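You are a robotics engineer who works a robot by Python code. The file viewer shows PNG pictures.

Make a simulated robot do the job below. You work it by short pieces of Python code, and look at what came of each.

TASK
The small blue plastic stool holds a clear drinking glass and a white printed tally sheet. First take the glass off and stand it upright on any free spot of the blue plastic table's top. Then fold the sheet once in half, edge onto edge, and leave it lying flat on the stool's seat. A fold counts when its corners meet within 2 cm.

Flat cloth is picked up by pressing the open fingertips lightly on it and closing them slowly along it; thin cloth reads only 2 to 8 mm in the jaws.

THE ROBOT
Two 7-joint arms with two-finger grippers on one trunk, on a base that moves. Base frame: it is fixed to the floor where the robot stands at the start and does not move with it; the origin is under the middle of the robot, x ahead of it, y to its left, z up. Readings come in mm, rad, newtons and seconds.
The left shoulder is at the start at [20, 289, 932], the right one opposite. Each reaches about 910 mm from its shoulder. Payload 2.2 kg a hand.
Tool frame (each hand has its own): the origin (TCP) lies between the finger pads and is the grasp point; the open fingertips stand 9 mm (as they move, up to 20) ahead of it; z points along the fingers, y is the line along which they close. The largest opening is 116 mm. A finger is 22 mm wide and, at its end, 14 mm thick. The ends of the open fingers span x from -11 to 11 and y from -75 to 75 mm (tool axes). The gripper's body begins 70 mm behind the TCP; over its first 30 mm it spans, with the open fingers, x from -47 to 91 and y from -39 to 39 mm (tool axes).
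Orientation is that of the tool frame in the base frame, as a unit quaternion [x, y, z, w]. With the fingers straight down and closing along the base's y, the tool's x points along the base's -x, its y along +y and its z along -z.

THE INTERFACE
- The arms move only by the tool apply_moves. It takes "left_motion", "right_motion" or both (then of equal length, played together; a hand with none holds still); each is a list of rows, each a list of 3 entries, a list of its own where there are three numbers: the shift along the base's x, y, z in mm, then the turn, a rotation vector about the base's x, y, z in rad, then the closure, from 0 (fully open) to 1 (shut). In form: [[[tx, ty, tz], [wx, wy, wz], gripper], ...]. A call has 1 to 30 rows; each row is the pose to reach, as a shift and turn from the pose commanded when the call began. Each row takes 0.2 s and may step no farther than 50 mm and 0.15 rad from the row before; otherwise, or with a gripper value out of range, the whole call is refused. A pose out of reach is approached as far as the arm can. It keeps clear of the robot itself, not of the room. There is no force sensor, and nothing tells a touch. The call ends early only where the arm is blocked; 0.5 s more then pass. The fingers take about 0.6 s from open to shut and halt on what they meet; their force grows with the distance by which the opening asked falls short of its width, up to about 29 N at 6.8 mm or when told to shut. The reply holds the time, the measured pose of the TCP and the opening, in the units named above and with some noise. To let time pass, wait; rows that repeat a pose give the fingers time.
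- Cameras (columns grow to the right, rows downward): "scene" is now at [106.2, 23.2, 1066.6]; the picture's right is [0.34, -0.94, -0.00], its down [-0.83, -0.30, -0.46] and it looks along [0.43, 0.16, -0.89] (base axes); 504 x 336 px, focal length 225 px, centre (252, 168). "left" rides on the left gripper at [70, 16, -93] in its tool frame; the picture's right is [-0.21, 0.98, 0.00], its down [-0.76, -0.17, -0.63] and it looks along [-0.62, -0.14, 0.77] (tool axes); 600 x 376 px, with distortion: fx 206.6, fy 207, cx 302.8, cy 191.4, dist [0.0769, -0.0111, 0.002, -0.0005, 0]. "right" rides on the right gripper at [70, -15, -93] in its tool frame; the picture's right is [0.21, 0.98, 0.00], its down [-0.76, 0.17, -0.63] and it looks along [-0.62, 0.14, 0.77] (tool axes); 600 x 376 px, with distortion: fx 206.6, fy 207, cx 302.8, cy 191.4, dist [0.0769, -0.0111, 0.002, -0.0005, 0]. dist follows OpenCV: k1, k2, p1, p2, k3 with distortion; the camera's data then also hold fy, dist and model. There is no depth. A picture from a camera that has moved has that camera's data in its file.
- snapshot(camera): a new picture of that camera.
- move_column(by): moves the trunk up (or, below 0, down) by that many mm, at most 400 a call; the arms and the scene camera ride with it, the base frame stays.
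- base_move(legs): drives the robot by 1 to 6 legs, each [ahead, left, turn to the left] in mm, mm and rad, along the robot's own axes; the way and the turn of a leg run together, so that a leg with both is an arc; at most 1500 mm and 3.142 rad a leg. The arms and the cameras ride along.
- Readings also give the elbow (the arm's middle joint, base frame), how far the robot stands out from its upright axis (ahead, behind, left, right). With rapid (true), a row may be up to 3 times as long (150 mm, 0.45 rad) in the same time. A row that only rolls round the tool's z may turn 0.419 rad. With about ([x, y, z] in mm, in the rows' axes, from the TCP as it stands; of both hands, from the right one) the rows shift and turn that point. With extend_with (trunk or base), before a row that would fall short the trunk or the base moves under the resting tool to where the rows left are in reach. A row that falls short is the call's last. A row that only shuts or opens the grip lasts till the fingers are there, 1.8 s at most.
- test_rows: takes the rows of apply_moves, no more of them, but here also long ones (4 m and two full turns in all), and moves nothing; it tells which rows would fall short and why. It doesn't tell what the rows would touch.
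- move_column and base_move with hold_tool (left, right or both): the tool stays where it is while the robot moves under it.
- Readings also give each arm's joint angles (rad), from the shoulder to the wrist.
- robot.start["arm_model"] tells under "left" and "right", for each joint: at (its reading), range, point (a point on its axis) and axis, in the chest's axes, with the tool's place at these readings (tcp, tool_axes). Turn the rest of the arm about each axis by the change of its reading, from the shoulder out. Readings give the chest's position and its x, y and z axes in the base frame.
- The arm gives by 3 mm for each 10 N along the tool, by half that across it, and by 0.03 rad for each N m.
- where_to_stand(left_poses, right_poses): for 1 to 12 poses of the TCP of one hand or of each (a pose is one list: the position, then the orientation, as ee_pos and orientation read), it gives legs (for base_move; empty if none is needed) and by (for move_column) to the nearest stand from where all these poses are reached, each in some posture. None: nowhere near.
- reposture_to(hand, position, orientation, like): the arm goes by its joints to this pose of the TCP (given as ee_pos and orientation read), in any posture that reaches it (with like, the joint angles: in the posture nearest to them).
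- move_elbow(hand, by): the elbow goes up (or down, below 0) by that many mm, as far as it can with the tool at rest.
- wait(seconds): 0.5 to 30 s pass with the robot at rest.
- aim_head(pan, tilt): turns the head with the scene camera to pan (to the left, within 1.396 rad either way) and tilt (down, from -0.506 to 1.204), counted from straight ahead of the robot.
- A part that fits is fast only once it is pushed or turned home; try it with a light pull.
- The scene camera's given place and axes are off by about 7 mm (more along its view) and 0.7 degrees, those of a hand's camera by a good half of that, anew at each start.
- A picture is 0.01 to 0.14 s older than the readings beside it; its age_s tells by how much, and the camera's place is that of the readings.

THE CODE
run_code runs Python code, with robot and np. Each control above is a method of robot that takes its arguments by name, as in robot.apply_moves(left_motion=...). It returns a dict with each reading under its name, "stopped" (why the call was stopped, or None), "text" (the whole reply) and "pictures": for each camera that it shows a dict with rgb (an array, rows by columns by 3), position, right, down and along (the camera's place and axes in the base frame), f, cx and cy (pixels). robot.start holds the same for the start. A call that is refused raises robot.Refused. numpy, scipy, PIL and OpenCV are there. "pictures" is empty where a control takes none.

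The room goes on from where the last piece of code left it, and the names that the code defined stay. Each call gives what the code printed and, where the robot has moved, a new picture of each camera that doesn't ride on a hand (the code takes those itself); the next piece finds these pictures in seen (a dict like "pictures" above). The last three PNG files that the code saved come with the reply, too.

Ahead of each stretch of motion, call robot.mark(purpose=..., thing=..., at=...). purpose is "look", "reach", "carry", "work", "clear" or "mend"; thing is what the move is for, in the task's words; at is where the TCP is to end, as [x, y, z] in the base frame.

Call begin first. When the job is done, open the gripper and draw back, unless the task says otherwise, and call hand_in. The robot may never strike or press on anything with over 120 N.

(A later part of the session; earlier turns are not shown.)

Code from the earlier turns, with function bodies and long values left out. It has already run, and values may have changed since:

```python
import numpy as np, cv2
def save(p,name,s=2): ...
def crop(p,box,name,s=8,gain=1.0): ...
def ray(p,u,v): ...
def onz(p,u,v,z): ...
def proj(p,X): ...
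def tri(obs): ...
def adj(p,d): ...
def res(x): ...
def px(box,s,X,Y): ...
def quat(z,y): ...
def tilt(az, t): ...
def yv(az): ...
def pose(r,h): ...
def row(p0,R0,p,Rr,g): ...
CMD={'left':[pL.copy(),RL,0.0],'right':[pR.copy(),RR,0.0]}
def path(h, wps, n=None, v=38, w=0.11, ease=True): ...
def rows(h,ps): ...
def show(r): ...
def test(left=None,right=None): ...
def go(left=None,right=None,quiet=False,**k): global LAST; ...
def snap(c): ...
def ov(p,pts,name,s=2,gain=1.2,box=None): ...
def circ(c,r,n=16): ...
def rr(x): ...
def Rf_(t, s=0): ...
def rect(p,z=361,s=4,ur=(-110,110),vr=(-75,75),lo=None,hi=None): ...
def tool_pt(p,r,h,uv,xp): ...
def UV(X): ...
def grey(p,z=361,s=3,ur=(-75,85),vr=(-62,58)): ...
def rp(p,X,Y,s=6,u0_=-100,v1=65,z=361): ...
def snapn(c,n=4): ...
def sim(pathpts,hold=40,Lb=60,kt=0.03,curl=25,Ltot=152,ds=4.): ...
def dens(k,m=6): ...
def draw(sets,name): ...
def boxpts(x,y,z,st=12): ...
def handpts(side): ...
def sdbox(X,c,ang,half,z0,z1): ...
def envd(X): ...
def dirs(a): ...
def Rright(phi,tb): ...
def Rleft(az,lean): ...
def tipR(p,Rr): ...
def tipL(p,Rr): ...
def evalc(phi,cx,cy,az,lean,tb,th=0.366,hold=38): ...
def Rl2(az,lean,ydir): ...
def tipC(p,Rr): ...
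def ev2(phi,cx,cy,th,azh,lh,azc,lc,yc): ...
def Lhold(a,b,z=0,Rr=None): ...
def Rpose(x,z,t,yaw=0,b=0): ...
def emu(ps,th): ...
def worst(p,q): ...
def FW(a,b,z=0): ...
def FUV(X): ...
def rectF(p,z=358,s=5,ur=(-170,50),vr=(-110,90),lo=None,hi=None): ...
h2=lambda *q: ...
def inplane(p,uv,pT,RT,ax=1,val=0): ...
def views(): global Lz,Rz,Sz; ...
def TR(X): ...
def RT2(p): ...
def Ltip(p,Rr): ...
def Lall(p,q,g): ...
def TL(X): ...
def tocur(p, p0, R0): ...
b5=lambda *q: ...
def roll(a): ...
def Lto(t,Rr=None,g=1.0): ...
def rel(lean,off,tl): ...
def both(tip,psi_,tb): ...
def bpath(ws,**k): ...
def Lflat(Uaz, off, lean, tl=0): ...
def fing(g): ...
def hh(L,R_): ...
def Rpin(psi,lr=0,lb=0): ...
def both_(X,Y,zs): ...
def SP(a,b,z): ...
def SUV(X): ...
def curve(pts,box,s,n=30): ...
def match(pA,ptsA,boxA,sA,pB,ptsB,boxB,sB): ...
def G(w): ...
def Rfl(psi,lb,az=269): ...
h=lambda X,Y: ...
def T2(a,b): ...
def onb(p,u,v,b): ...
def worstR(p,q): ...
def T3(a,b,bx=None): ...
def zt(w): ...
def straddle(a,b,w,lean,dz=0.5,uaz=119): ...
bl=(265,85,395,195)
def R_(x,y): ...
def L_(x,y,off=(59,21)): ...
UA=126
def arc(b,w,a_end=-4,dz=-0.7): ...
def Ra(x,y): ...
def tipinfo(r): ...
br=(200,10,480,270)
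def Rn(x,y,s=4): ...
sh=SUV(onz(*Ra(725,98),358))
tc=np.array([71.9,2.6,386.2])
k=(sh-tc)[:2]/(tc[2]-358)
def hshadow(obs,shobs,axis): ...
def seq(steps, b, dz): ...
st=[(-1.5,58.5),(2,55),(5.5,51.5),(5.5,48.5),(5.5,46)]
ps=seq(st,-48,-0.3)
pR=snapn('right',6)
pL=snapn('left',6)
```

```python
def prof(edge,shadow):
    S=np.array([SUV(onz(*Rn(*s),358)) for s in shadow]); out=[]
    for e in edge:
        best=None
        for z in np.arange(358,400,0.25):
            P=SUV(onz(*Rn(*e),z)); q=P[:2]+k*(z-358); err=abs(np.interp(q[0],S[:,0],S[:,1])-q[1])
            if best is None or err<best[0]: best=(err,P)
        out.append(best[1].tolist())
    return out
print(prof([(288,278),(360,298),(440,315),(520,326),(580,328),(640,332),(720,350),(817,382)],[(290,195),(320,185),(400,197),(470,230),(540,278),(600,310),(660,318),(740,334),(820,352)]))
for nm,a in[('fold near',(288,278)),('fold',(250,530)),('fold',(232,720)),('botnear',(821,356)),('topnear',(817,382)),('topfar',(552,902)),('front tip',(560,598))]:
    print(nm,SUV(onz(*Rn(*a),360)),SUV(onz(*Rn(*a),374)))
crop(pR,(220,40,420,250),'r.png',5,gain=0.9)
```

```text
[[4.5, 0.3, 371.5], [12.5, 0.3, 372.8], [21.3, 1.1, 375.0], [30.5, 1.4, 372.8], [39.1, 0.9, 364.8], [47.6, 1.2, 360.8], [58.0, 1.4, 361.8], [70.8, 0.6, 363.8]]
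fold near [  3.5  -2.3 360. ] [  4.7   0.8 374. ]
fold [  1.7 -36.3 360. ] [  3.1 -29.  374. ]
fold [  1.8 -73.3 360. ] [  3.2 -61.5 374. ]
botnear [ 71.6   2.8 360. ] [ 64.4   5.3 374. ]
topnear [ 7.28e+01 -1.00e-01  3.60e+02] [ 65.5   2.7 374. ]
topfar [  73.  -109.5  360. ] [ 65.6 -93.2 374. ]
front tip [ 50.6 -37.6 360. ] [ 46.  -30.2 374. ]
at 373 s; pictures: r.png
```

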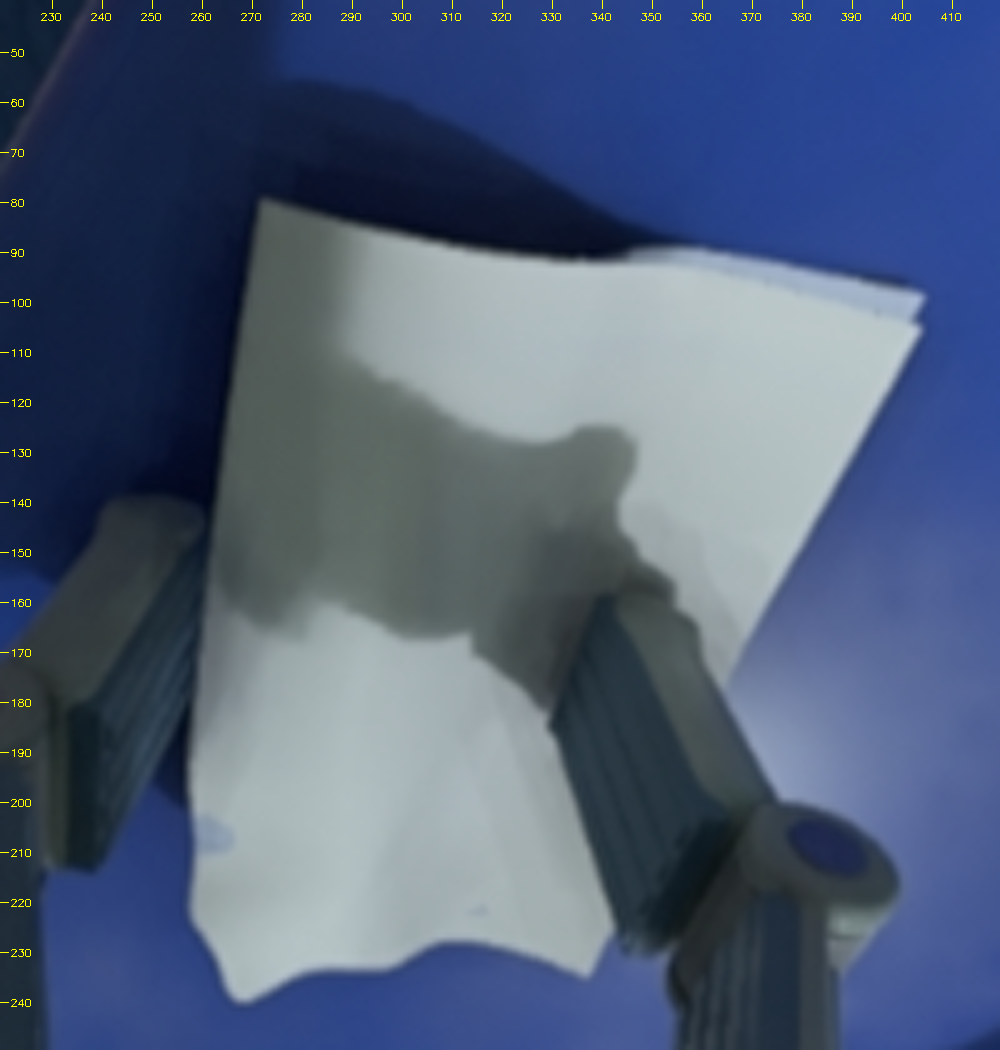

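```python
ps=seq([(5.5,43),(5.5,41)],-48,0.2)
robot.mark(purpose='work',thing='tally sheet',at=ps[-1][0].round().tolist())
r=go(right=ps)
pR=snapn('right',6); pL=snapn('left',6)
crop(pR,br,'r.png',4); crop(pL,bl,'l.png',8)
```

```text
t 374.2 stopped None
left [455.4, -89.5, 461.9] [0.151, 0.948, -0.041, 0.278] open 38.3 cmd [455. -88. 462.] J [1.426, -0.188, 1.059, 1.583, 0.754, 1.096, -1.428] elbow [361.0, 241.6, 789.8]
right [600.4, -126.6, 382.4] [-0.307, 0.952, 0.001, 0.0] open 39.8 cmd [ 600.6 -127.2  380.4] J [1.414, 0.358, 0.99, 1.227, -1.496, -0.92, 0.387] elbow [430.4, -340.8, 783.3]
chest [23.7, 2.6, 863.6] [18.3, 4.2, 0.123] [1.0, 491.0]
at 374 s; pictures: scene, r.png, l.png
```

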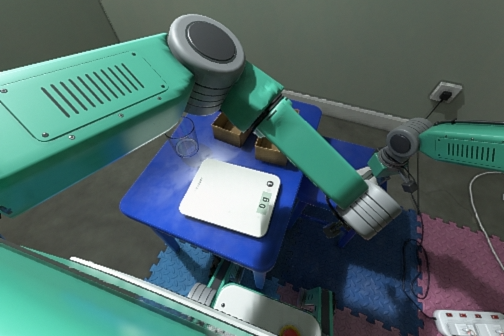

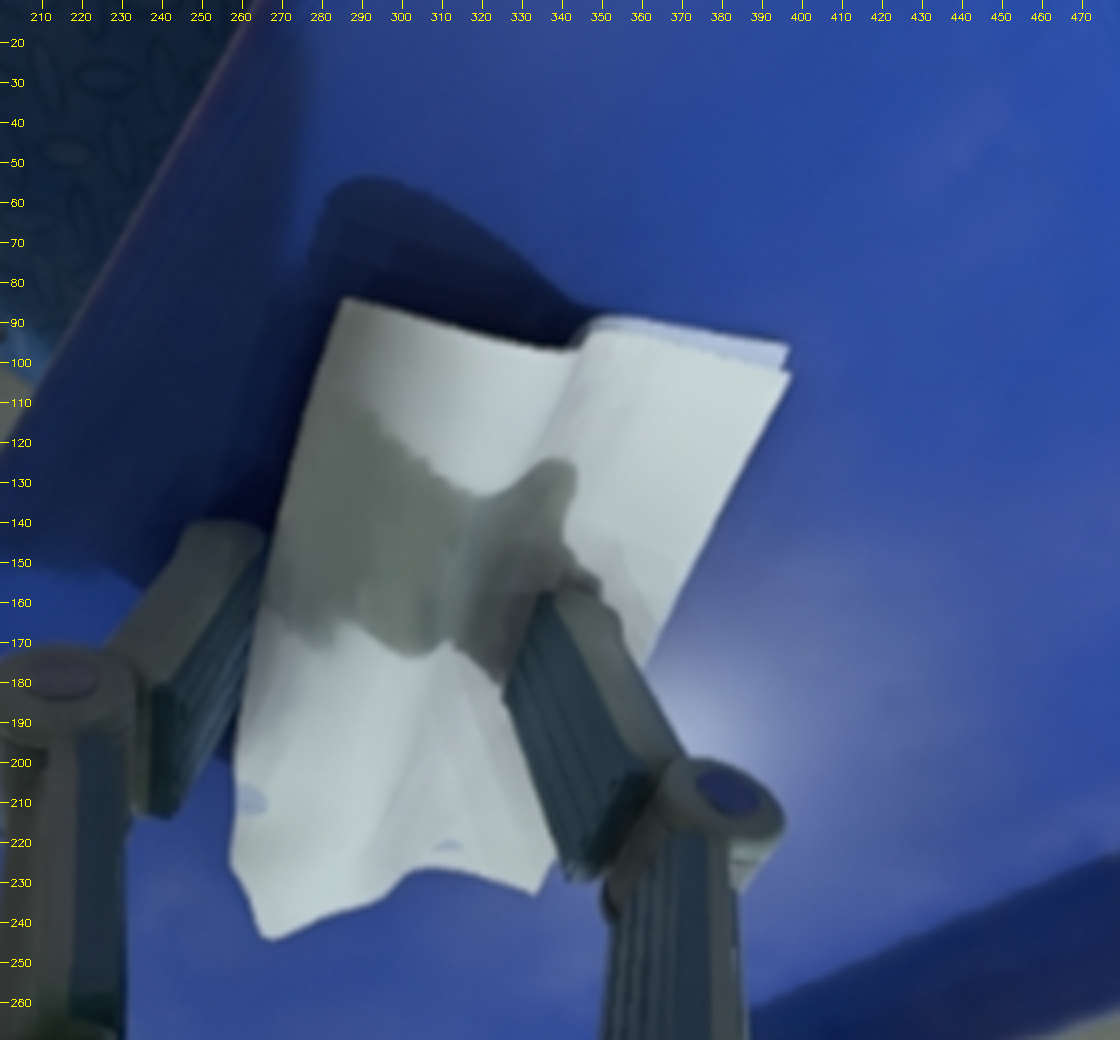

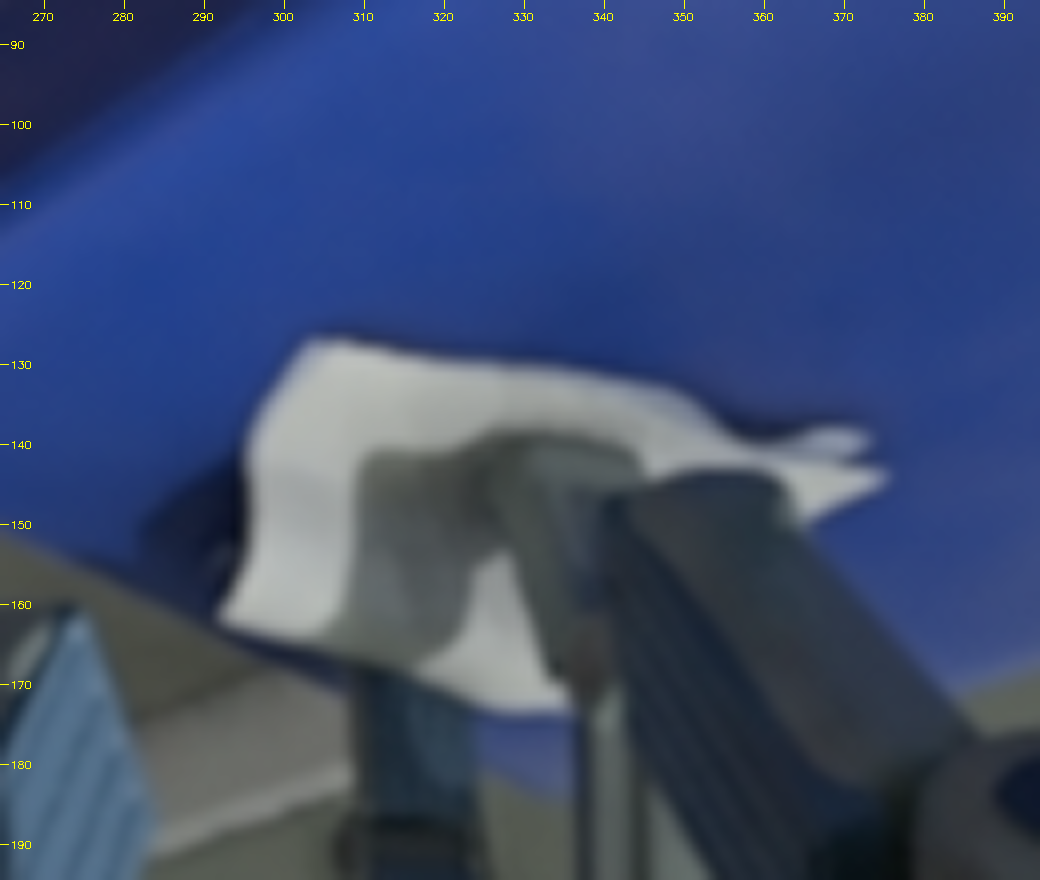

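```python
print(prof([(345,297),(400,311),(450,326),(500,341),(545,349),(572,350),(590,336),(620,331),(700,350),(790,378)],[(325,200),(345,182),(375,177),(420,188),(480,222),(530,262),(575,300),(610,314),(700,328),(790,344)]))
for nm,a in[('fold near',(345,297)),('fold',(272,530)),('fold',(235,740)),('botnear',(790,346)),('topnear',(790,378)),('topfar',(537,893)),('front tip',(545,594)),('ear',(272,940))]:
    print(nm,SUV(onz(*Rn(*a),360)),SUV(onz(*Rn(*a),376)))
print('edge on b=1',[SUV(onb(*Rn(*a),1.5)).tolist() for a in [(345,297),(400,311),(450,326),(500,341),(545,349),(572,350),(590,336),(620,331),(700,350),(790,378)]])
crop(pR,(220,40,420,250),'r.png',5,gain=0.9)
```

```text
[[8.4, 0.7, 373.2], [14.6, 0.9, 374.5], [20.0, 1.5, 378.2], [25.5, 1.6, 379.8], [30.8, 1.4, 378.0], [34.5, 1.2, 374.8], [38.2, 1.2, 366.2], [43.1, 1.4, 360.8], [53.6, 1.5, 361.8], [65.3, 1.1, 364.2]]
fold near [  8.1  -2.3 360. ] [  8.5   1.3 376. ]
fold [  2.3 -35.5 360. ] [  3.5 -27.3 376. ]
fold [ 1.00e-01 -7.82e+01  3.60e+02] [  1.6 -64.1 376. ]
botnear [ 65.4   3.8 360. ] [ 57.8   6.6 376. ]
topnear [6.74e+01 2.00e-01 3.60e+02] [ 59.5   3.5 376. ]
topfar [  67.1 -107.9  360. ] [ 59.3 -89.7 376. ]
front tip [ 46.  -37.3 360. ] [ 41.1 -28.9 376. ]
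ear [  13.2 -135.9  360. ] [  12.8 -113.8  376. ]
edge on b=1 [[8.5, 1.5, 376.8], [14.5, 1.5, 377.0], [20.0, 1.5, 378.2], [25.5, 1.5, 379.5], [30.7, 1.5, 378.4], [34.2, 1.5, 376.2], [37.8, 1.5, 367.7], [42.9, 1.5, 361.4], [53.6, 1.5, 361.8], [64.3, 1.5, 366.3]]
at 374 s; pictures: r.png
```

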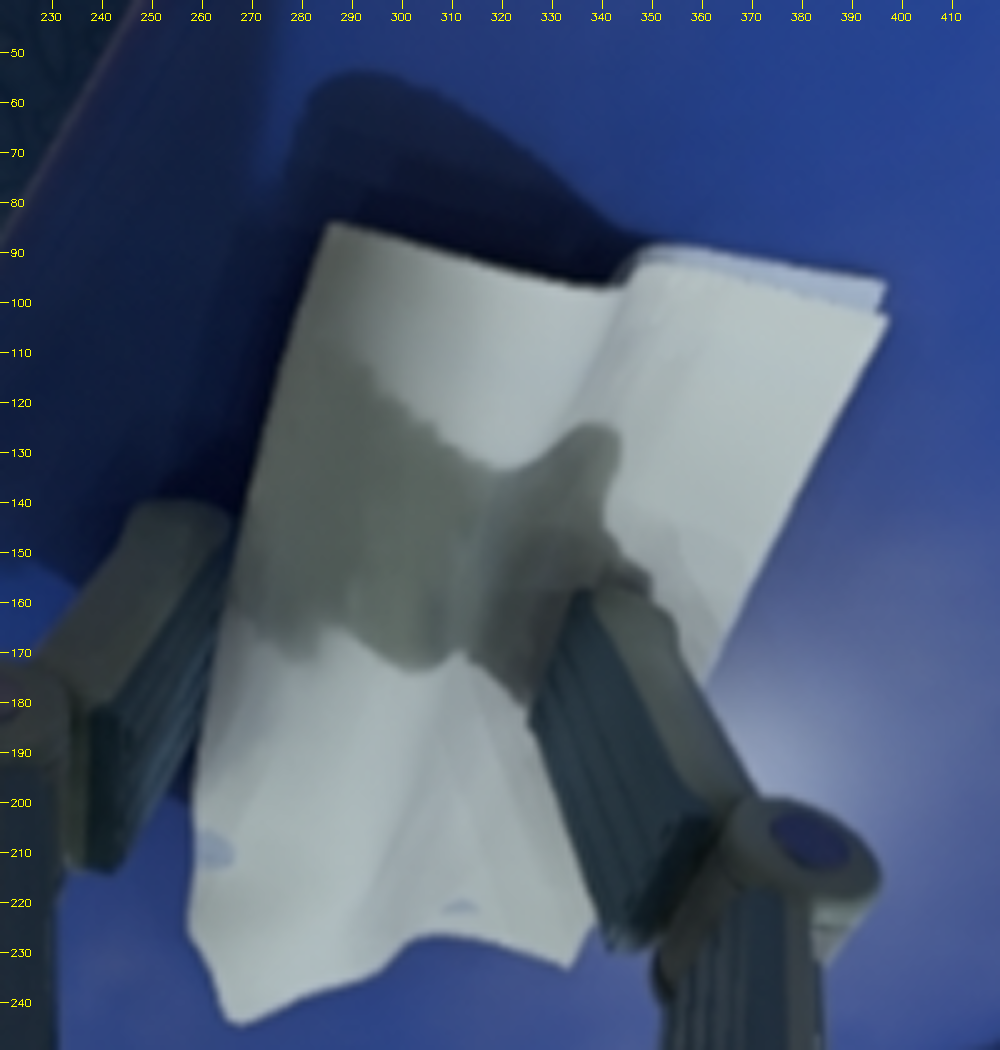

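```python
Wl=[straddle(1,-48,47,0,dz=4,uaz=UA),straddle(-4,-48,56,0,dz=18,uaz=UA),straddle(-6,-44,60,0,dz=42,uaz=UA)]
robot.mark(purpose='clear',thing='tally sheet',at=Wl[-1][0].round().tolist())
r=go(right=path('right',Wl,v=8,w=0.05))
pR=snapn('right',6); pL=snapn('left',6)
br=(220,50,430,240)
crop(pR,br,'r.png',5); crop(pL,bl,'l.png',8)
```

```text
t 376.5 stopped None
left [455.5, -89.4, 461.8] [0.151, 0.948, -0.041, 0.278] open 38.3 cmd [455. -88. 462.] J [1.428, -0.187, 1.061, 1.587, 0.754, 1.098, -1.426] elbow [359.7, 241.9, 789.1]
right [597.5, -132.1, 419.8] [-0.308, 0.951, -0.002, -0.001] open 59.4 cmd [ 598.6 -131.2  421.2] J [1.492, 0.408, 0.997, 1.337, -1.504, -0.969, 0.431] elbow [432.3, -353.0, 807.7]
chest [24.2, 2.2, 863.2] [18.3, 4.2, 0.123] [1.0, 491.0]
at 377 s; pictures: scene, r.png, l.png
```

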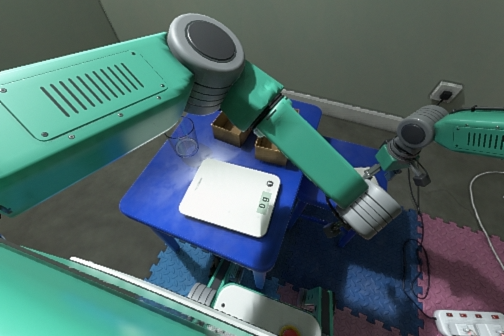

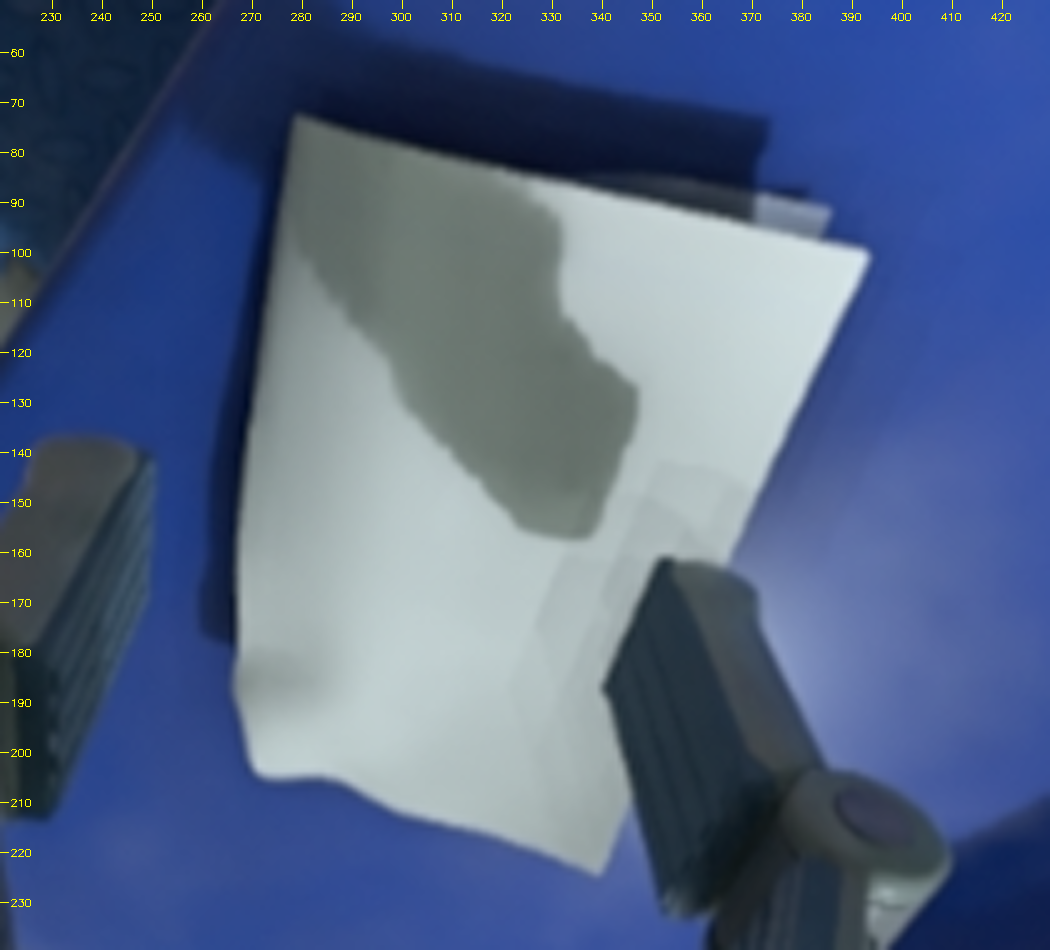

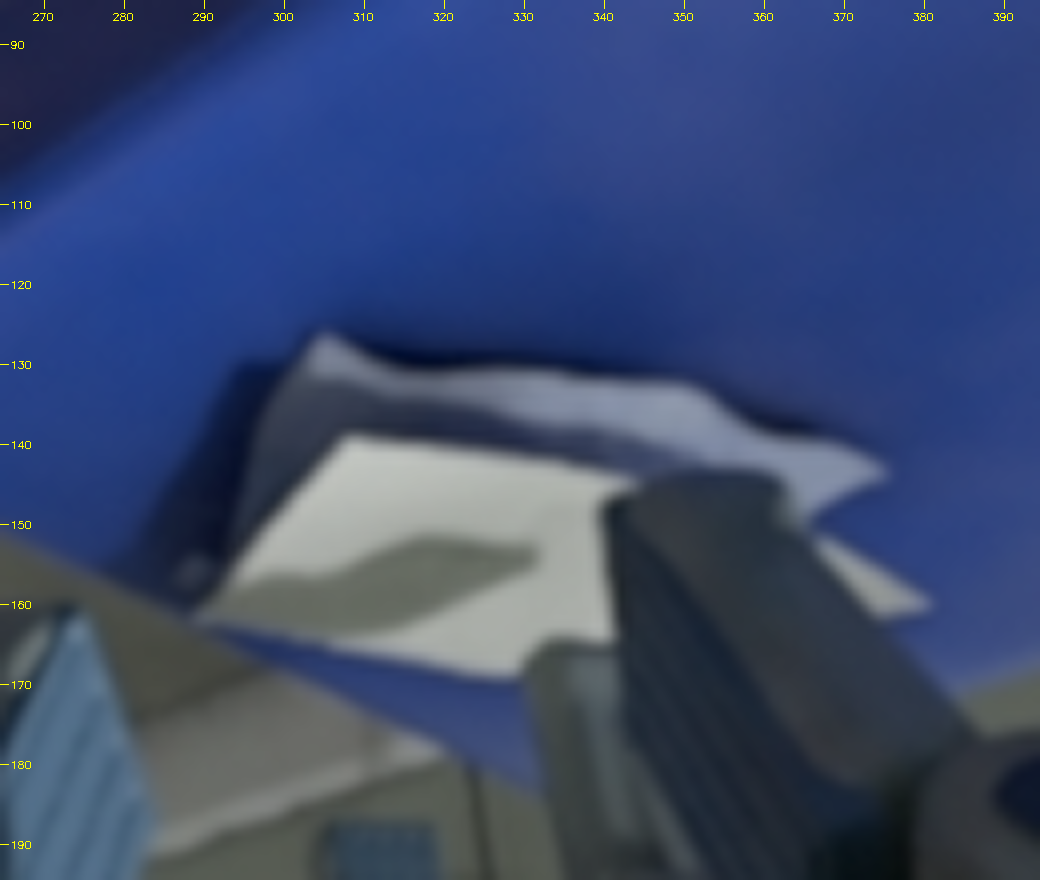

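```python
def Rn(x,y,s=5): return (pR,)+px(br,s,x,y)
def Ln(x,y): return L_(x,y,(-59,-21))
P={}
for nm,a,b in [('foldnear',(297,115),(190,615)),('botnear',(832,208),(327,330)),('topnear',(870,254),(343,436)),('topfar',(600,877),(935,604))]:
    X,e=tri([Rn(*a),Ln(*b)]); P[nm]=X; print(nm,SUV(X),e)
bf=onb(*Ln(888,470),SUV(P['topfar'])[1]); print('botfar',SUV(bf),[SUV(onz(*Ln(888,470),z)).tolist() for z in(360,365,370)])
print('gaps',np.linalg.norm(P['topnear']-P['botnear']),np.linalg.norm(P['topfar']-bf))
for a in[(297,115),(268,280),(245,470),(236,600),(233,690),(262,775)]:
    print(a,SUV(onz(*Rn(*a),364)),SUV(onz(*Rn(*a),372)))
print('fold h',[hshadow(Rn(*a),Rn(*b),0).tolist() for a,b in[((250,420),(217,400)),((238,560),(206,530)),((235,660),(200,625))]])
```

```text
foldnear [ -2.2   0.5 366.2] [0.6, 0.6]
botnear [ 69.2   4.5 360.3] [0.3, 0.3]
topnear [ 69.2   3.8 377.2] [0.7, 0.7]
topfar [ 68.2 -99.9 389.7] [0.2, 0.2]
botfar [ 65.7 -99.9 363.5] [[61.5, -104.8, 360.0], [67.6, -97.7, 365.0], [73.7, -90.7, 370.0]]
gaps 16.915377619196065 26.347863164430326
(297, 115) [ -2.5   0.7 364. ] [ -1.9   2.3 372. ]
(268, 280) [ -3.7 -19.5 364. ] [ -3.2 -16.9 372. ]
(245, 470) [ -3.9 -48.5 364. ] [ -3.3 -44.3 372. ]
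(236, 600) [ -2.8 -72.9 364. ] [ -2.3 -67.4 372. ]
(233, 690) [ -1.3 -92.6 364. ] [ -0.8 -86.1 372. ]
(262, 775) [   6.5 -112.5  364. ] [   6.5 -104.9  372. ]
fold h [[-3.7, -38.2, 368.2], [-2.9, -61.4, 369.5], [-1.2, -80.1, 371.2]]
at 377 s; pictures: none, as the robot has not moved
```

```python
B=-70
Wd=[straddle(-4.5,B+3,56,0,dz=33,uaz=UA),straddle(-4,B,56,0,dz=18,uaz=UA),straddle(-4,B,56,0,dz=0.0,uaz=UA)]
robot.mark(purpose='work',thing='tally sheet',at=Wd[-1][0].round().tolist())
r=go(right=path('right',Wd,v=8,w=0.05))
pR=snapn('right',6); pL=snapn('left',6)
br=(200,0,480,240)
crop(pR,br,'r.png',4); crop(pL,bl,'l.png',8)
```

```text
t 378.8 stopped None
left [455.4, -89.5, 462.1] [0.151, 0.947, -0.041, 0.279] open 38.3 cmd [455. -88. 462.] J [1.428, -0.187, 1.061, 1.587, 0.754, 1.098, -1.426] elbow [358.1, 243.5, 791.1]
right [619.0, -116.8, 380.9] [-0.309, 0.951, 0.001, 0.002] open 57.0 cmd [ 619.6 -115.9  379.5] J [1.398, 0.307, 0.998, 1.121, -1.447, -0.932, 0.321] elbow [432.0, -317.0, 777.2]
chest [23.8, 2.4, 863.3] [18.4, 4.2, 0.123] [1.0, 491.0]
at 379 s; pictures: scene, r.png, l.png
```

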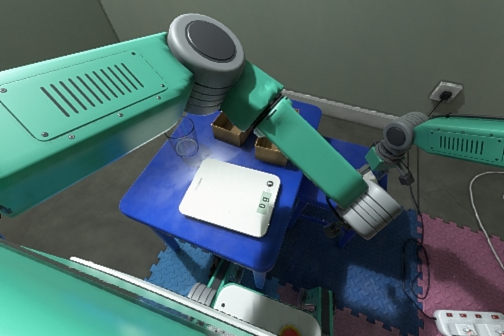

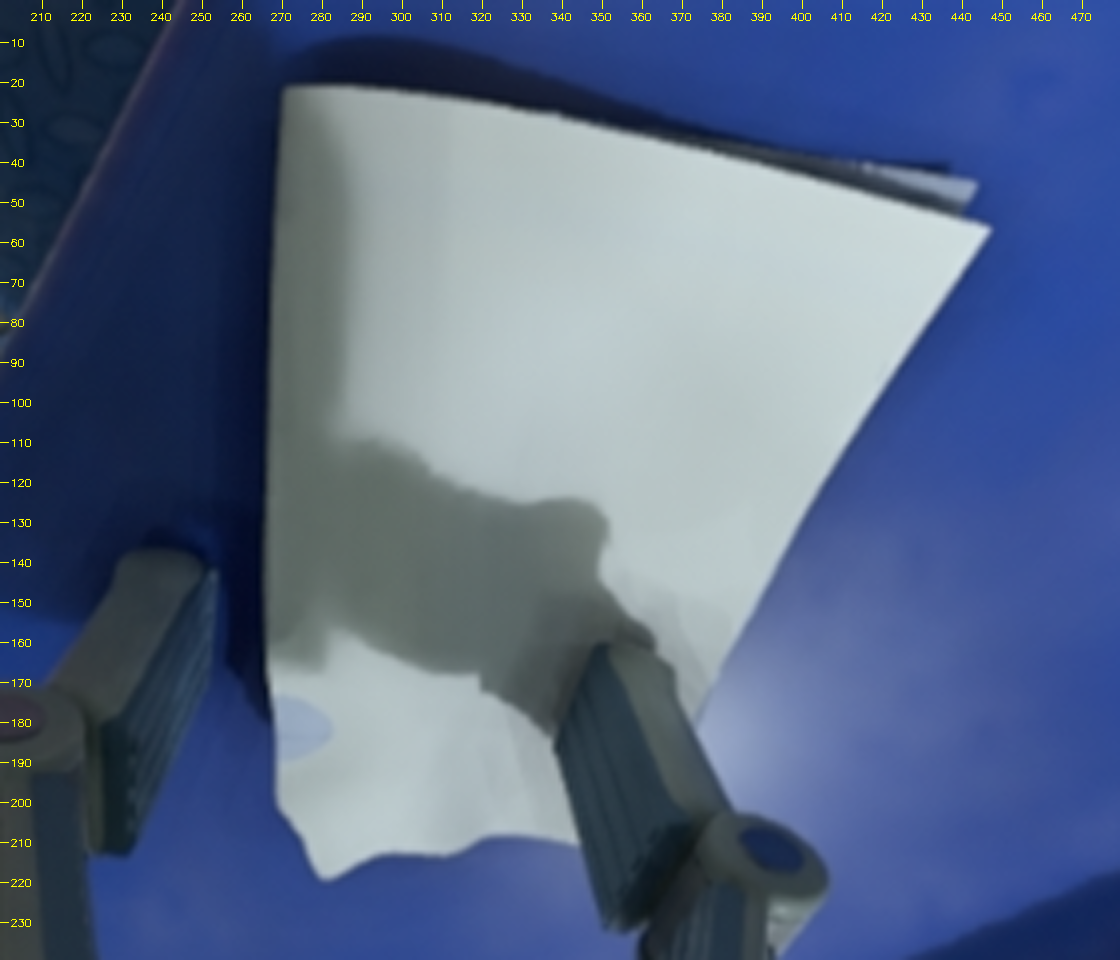

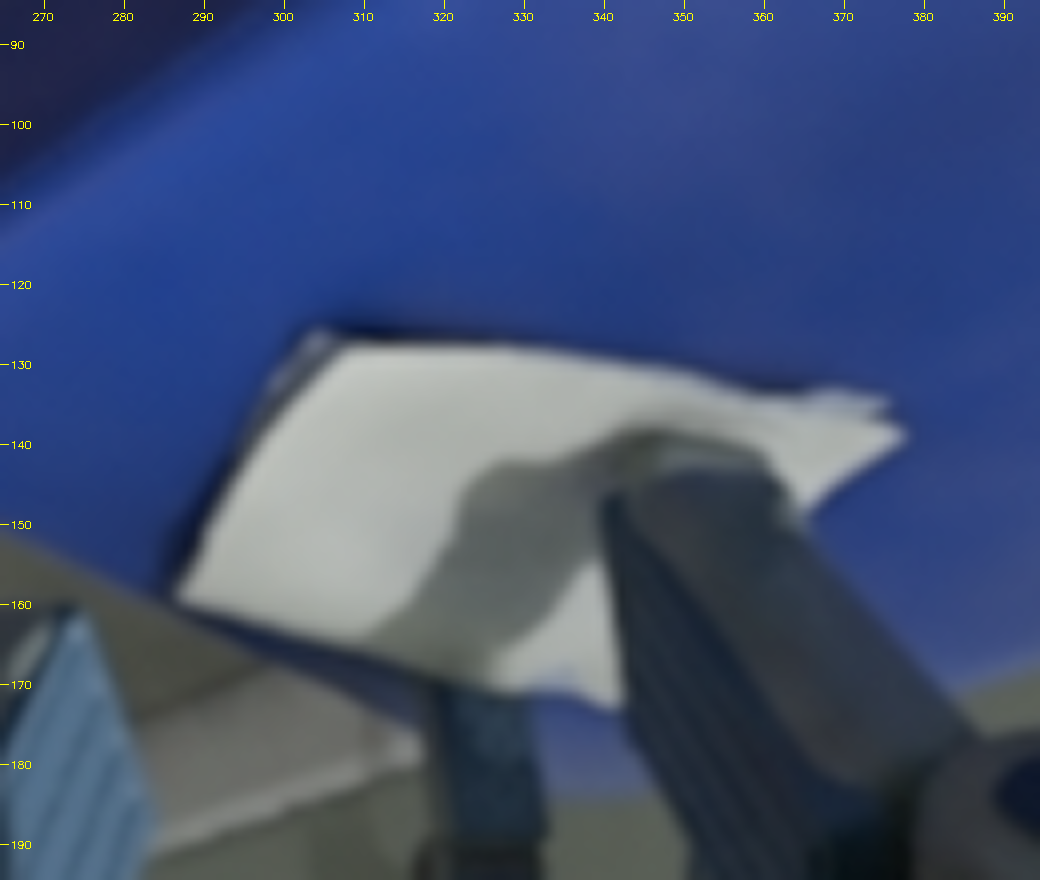

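```python
def closeseq(a0,w0,w1,b,dz0,dz1,step=3.2):
    n=int(np.ceil((w0-w1)/step)); out=[]
    for t in np.arange(1,n+1)/n:
        w=w0+(w1-w0)*t; out.append(straddle(a0+(w0-w)/2,b,w,0,dz=dz0+(dz1-dz0)*t,uaz=UA))
    return out
ps=closeseq(-4,56,37,B,0,0.8)
robot.mark(purpose='work',thing='tally sheet',at=ps[-1][0].round().tolist())
r=go(right=ps)
pR=snapn('right',6); pL=snapn('left',6)
crop(pR,br,'r.png',4); crop(pL,bl,'l.png',8)
```

```text
t 381.0 stopped None
left [455.4, -89.5, 461.9] [0.151, 0.948, -0.041, 0.278] open 38.3 cmd [455. -88. 462.] J [1.428, -0.188, 1.061, 1.585, 0.754, 1.098, -1.428] elbow [358.1, 243.5, 791.1]
right [619.5, -116.0, 381.2] [-0.31, 0.951, 0.001, 0.002] open 35.9 cmd [ 619.6 -115.9  381.1] J [1.401, 0.305, 0.997, 1.121, -1.445, -0.935, 0.321] elbow [429.5, -320.5, 779.9]
chest [23.8, 2.5, 863.3] [18.3, 4.2, 0.123] [1.0, 491.0]
at 381 s; pictures: scene, r.png, l.png
```

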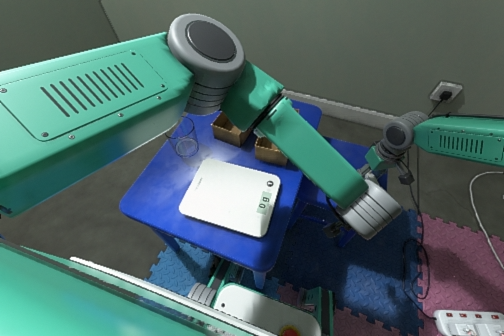

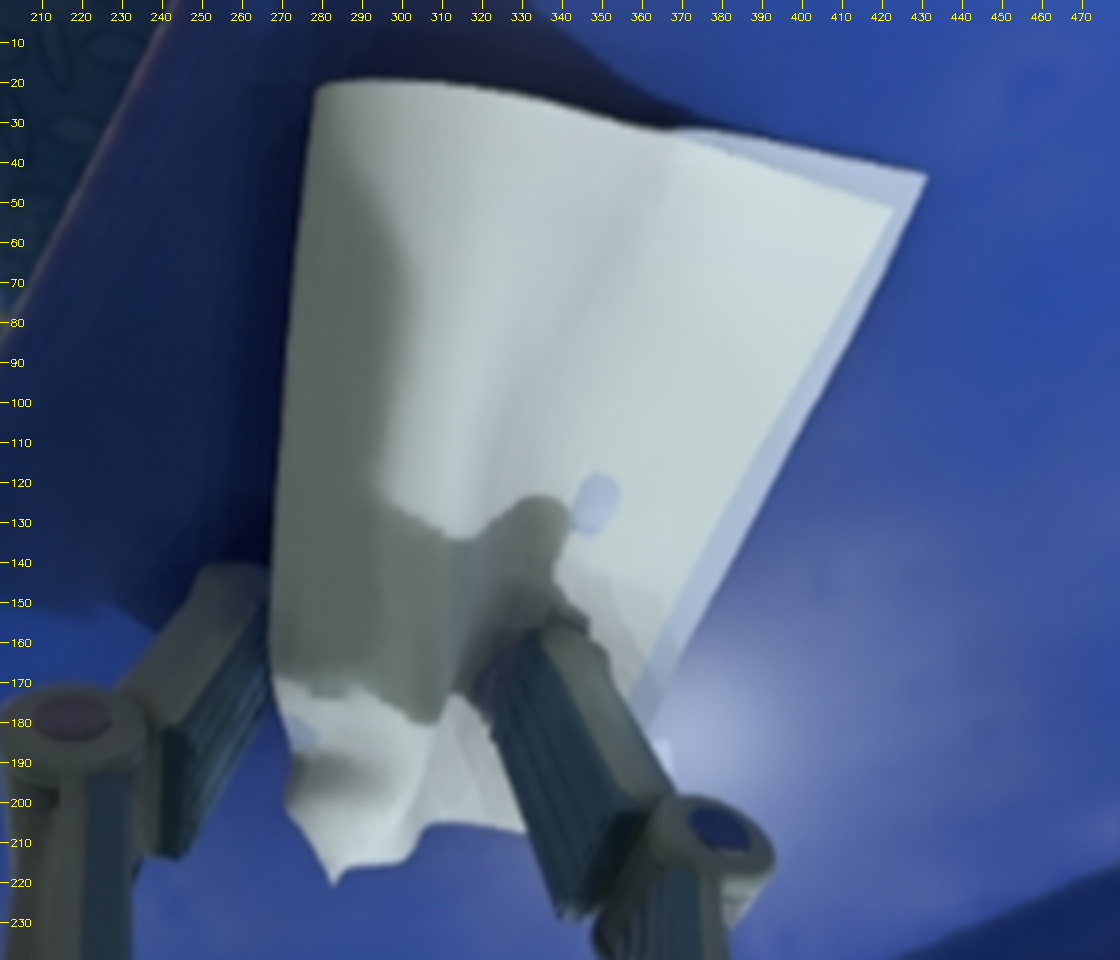

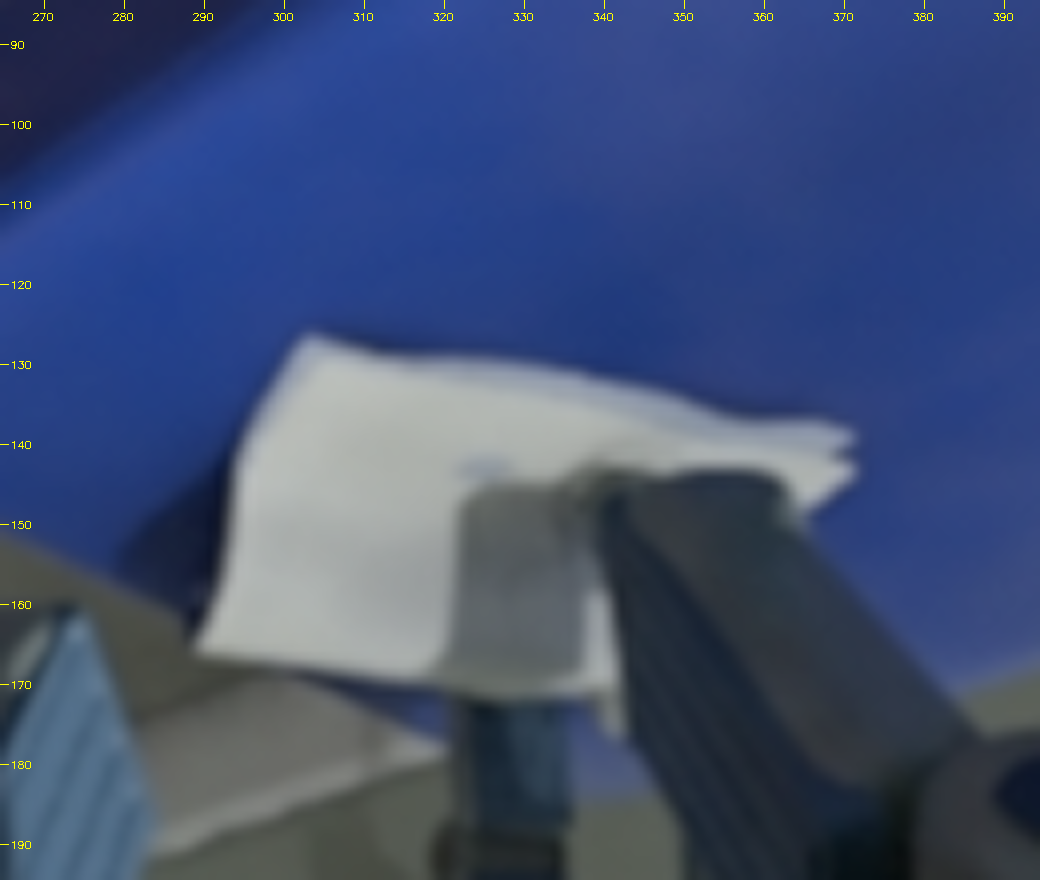

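```python
ps=[straddle(5.5+0.5,B,33,0,dz=0.6,uaz=UA)]*2
robot.mark(purpose='work',thing='tally sheet',at=ps[-1][0].round().tolist())
r=go(right=ps)
pR=snapn('right',6); pL=snapn('left',6)
crop(pR,br,'r.png',4); crop(pL,bl,'l.png',8)
```

```text
t 381.9 stopped None
left [455.4, -89.5, 461.9] [0.151, 0.948, -0.041, 0.278] open 38.3 cmd [455. -88. 462.] J [1.428, -0.188, 1.061, 1.587, 0.754, 1.098, -1.428] elbow [358.1, 243.5, 791.1]
right [619.7, -118.0, 380.7] [-0.31, 0.951, -0.001, 0.001] open 32.5 cmd [ 620.5 -117.1  380.9] J [1.403, 0.307, 0.995, 1.121, -1.443, -0.935, 0.319] elbow [431.4, -320.6, 776.9]
chest [23.9, 2.4, 863.3] [18.3, 4.2, 0.123] [1.0, 491.0]
at 382 s; pictures: scene, r.png, l.png
```

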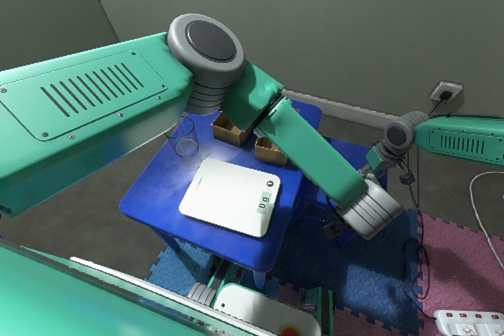

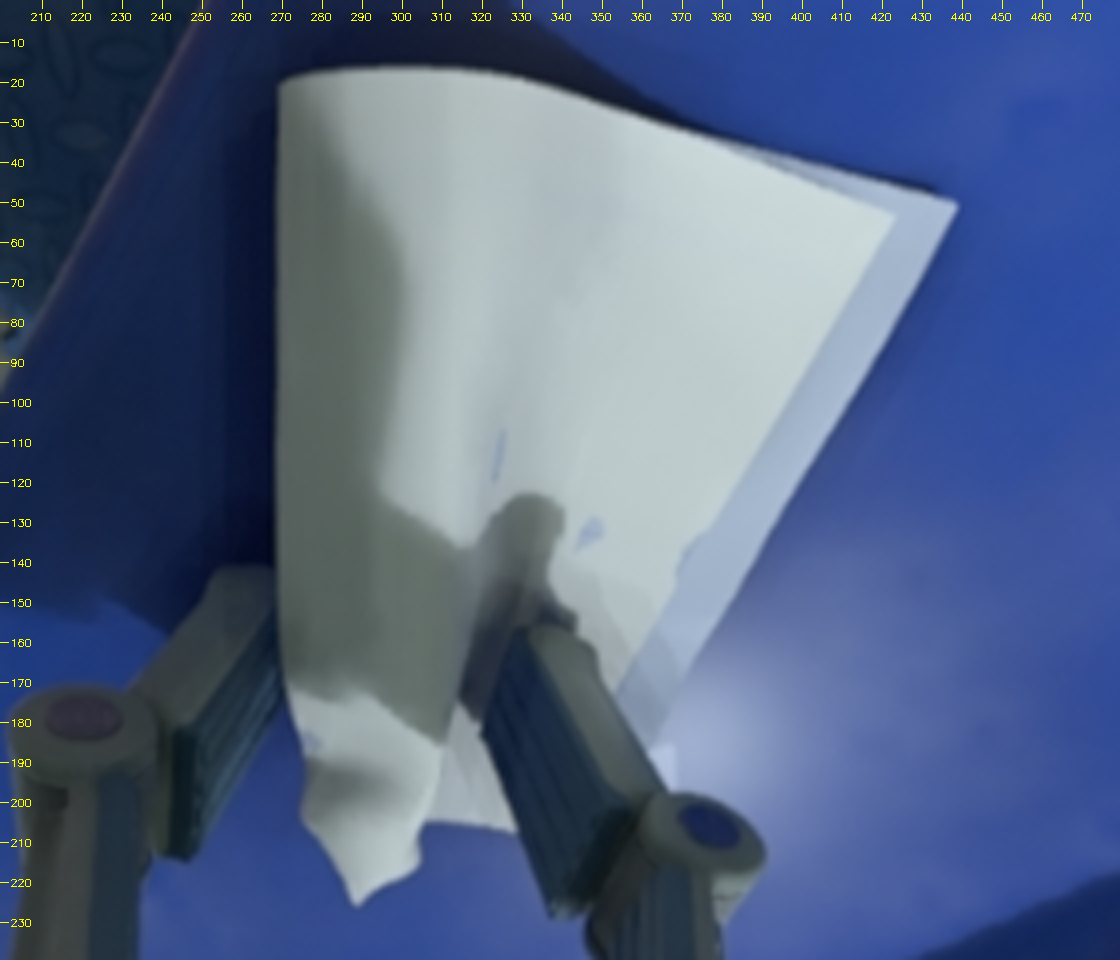

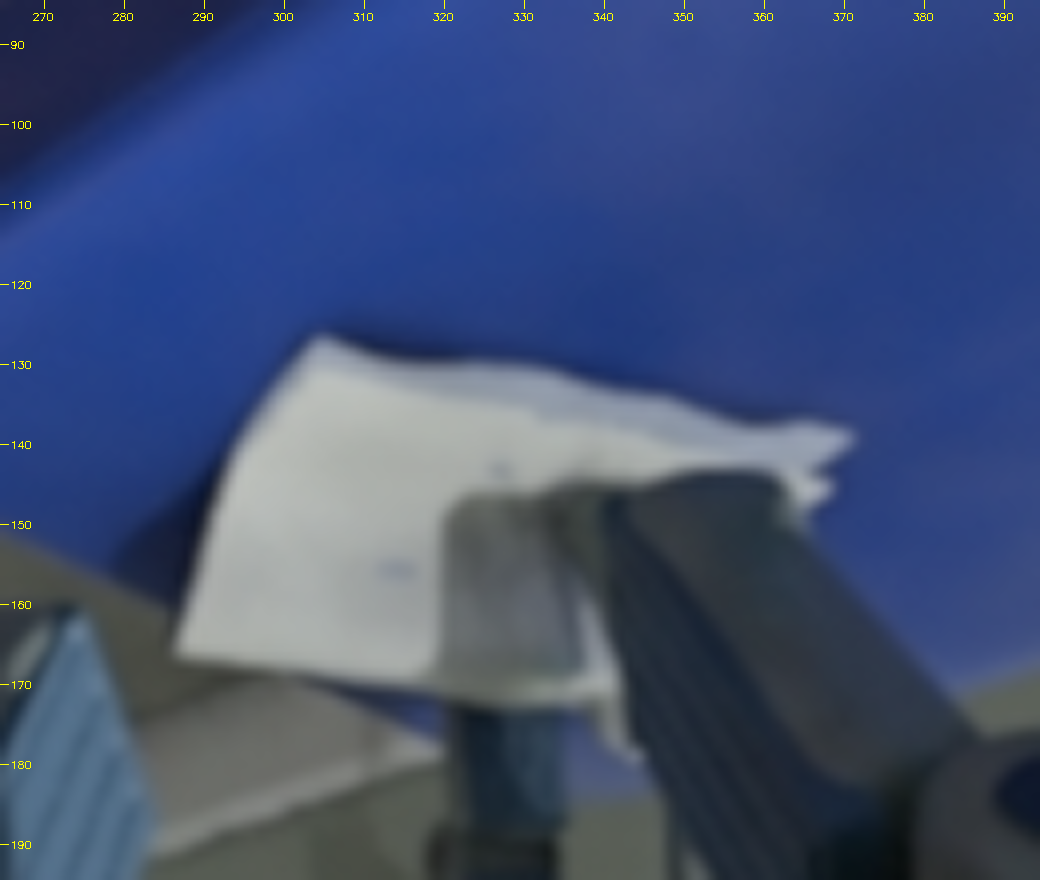

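```python
Wl=[straddle(1,B,41,0,dz=4,uaz=UA),straddle(-4,B+2,52,0,dz=20,uaz=UA),straddle(-6,-46,58,0,dz=42,uaz=UA)]
robot.mark(purpose='clear',thing='tally sheet',at=Wl[-1][0].round().tolist())
r=go(right=path('right',Wl,v=9,w=0.05))
pR=snapn('right',6); pL=snapn('left',6)
br=(220,50,430,240)
crop(pR,br,'r.png',5); crop(pL,bl,'l.png',8)
```

```text
t 384.5 stopped None
left [455.5, -89.5, 461.8] [0.151, 0.948, -0.041, 0.278] open 38.3 cmd [455. -88. 462.] J [1.428, -0.187, 1.061, 1.587, 0.754, 1.098, -1.426] elbow [358.1, 243.5, 791.1]
right [599.5, -130.6, 421.1] [-0.308, 0.951, 0.0, 0.001] open 57.5 cmd [ 600.8 -130.8  421.3] J [1.503, 0.401, 0.981, 1.33, -1.484, -0.955, 0.421] elbow [430.7, -355.3, 812.5]
chest [24.1, 2.2, 863.2] [18.3, 4.2, 0.123] [1.0, 491.0]
at 384 s; pictures: scene, r.png, l.png
```

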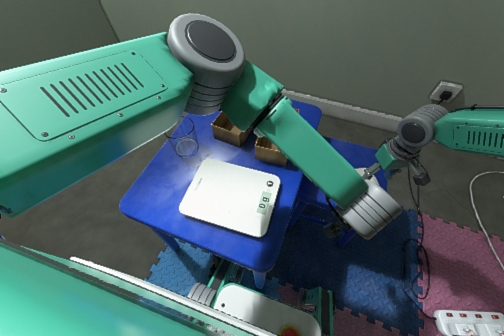

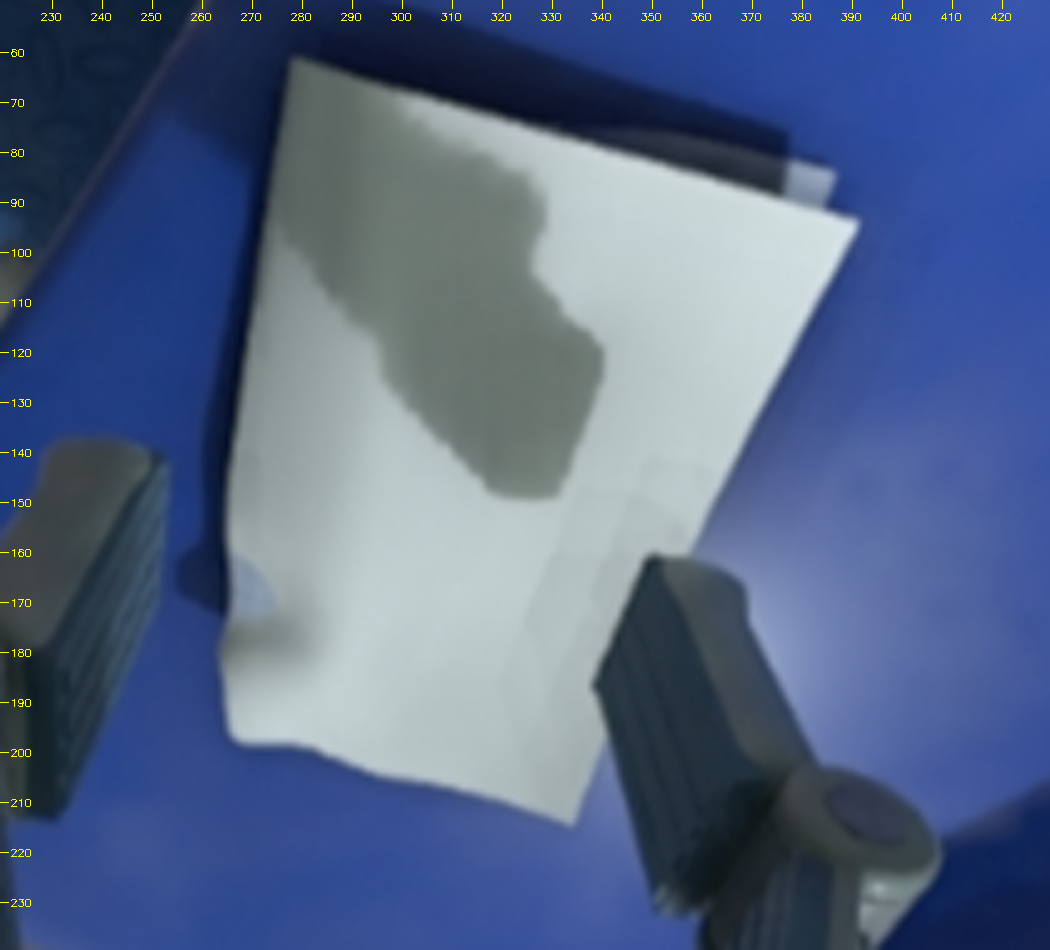

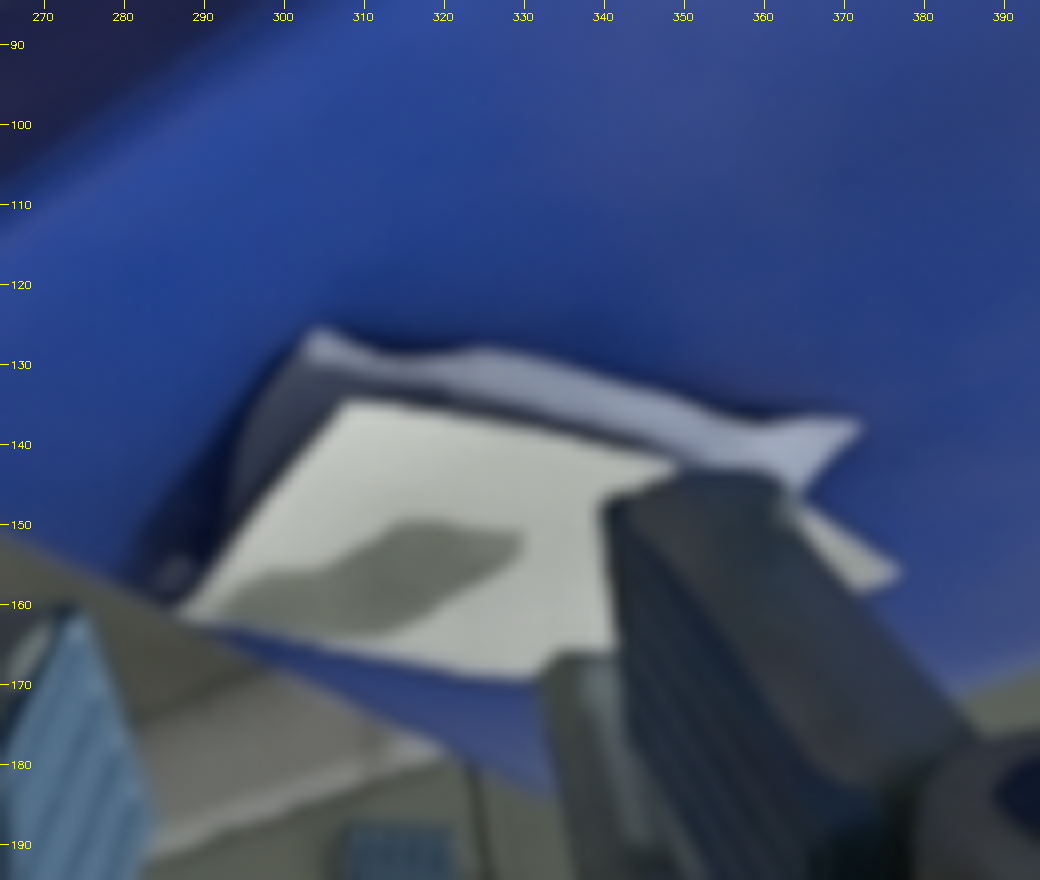

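```python
P={}
for nm,a,b in [('foldnear',(293,57),(178,612)),('botnear',(836,171),(320,327)),('topnear',(860,219),(345,399)),('topfar',(574,826),(904,572))]:
    X,e=tri([Rn(*a),Ln(*b)]); P[nm]=X; print(nm,SUV(X),e)
bf=onb(*Ln(863,425),SUV(P['topfar'])[1]); print('botfar',SUV(bf),[SUV(onz(*Ln(863,425),z)).tolist() for z in(359,362,365)])
print('gaps',np.linalg.norm(P['topnear']-P['botnear']),np.linalg.norm(P['topfar']-bf))
for a in[(293,57),(262,230),(236,420),(226,520),(230,590),(219,660),(235,742)]:
    print(a,SUV(onz(*Rn(*a),364)),SUV(onz(*Rn(*a),372)))
print('far edge',[SUV(onb(*Rn(*a),-95)).tolist() for a in[(235,742),(305,745),(380,775),(460,790),(574,826)]])
print('fold h',[hshadow(Rn(*a),Rn(*b),0).tolist() for a,b in[((255,270),(240,250)),((234,440),(205,420)),((226,540),(207,520)),((219,660),(177,578))]])
crop(pR,(240,130,360,230),'r.png',9,gain=1.0)
```

```text
foldnear [ -2.9   2.3 365.4] [0.3, 0.3]
botnear [ 68.5   4.8 359.4] [0.6, 0.6]
topnear [ 69.1   2.5 371.1] [0.9, 0.9]
topfar [  64.  -100.   381.9] [0.3, 0.3]
botfar [  62.8 -100.   352.7] [[70.1, -91.7, 359.0], [73.5, -87.8, 362.0], [77.0, -83.9, 365.0]]
gaps 11.947803145348566 29.245648485753826
(293, 57) [ -3.1   2.4 364. ] [ -2.5   3.7 372. ]
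(262, 230) [ -4.5 -17.5 364. ] [ -3.9 -15.2 372. ]
(236, 420) [ -5.3 -44.8 364. ] [ -4.6 -41.  372. ]
(226, 520) [ -5.1 -62.1 364. ] [ -4.4 -57.4 372. ]
(230, 590) [ -3.1 -75.4 364. ] [ -2.6 -70.  372. ]
(219, 660) [ -3.5 -90.7 364. ] [ -2.9 -84.4 372. ]
(235, 742) [   1.4 -109.6  364. ] [   1.7 -102.4  372. ]
far edge [[2.0, -95.0, 380.1], [13.9, -95.0, 378.0], [27.3, -95.0, 382.5], [41.6, -95.0, 383.0], [61.8, -95.0, 387.4]]
fold h [[-5.0, -23.3, 362.5], [-5.0, -46.5, 367.2], [-4.7, -65.4, 364.8], [-2.7, -81.9, 375.2]]
at 384 s; pictures: r.png
```

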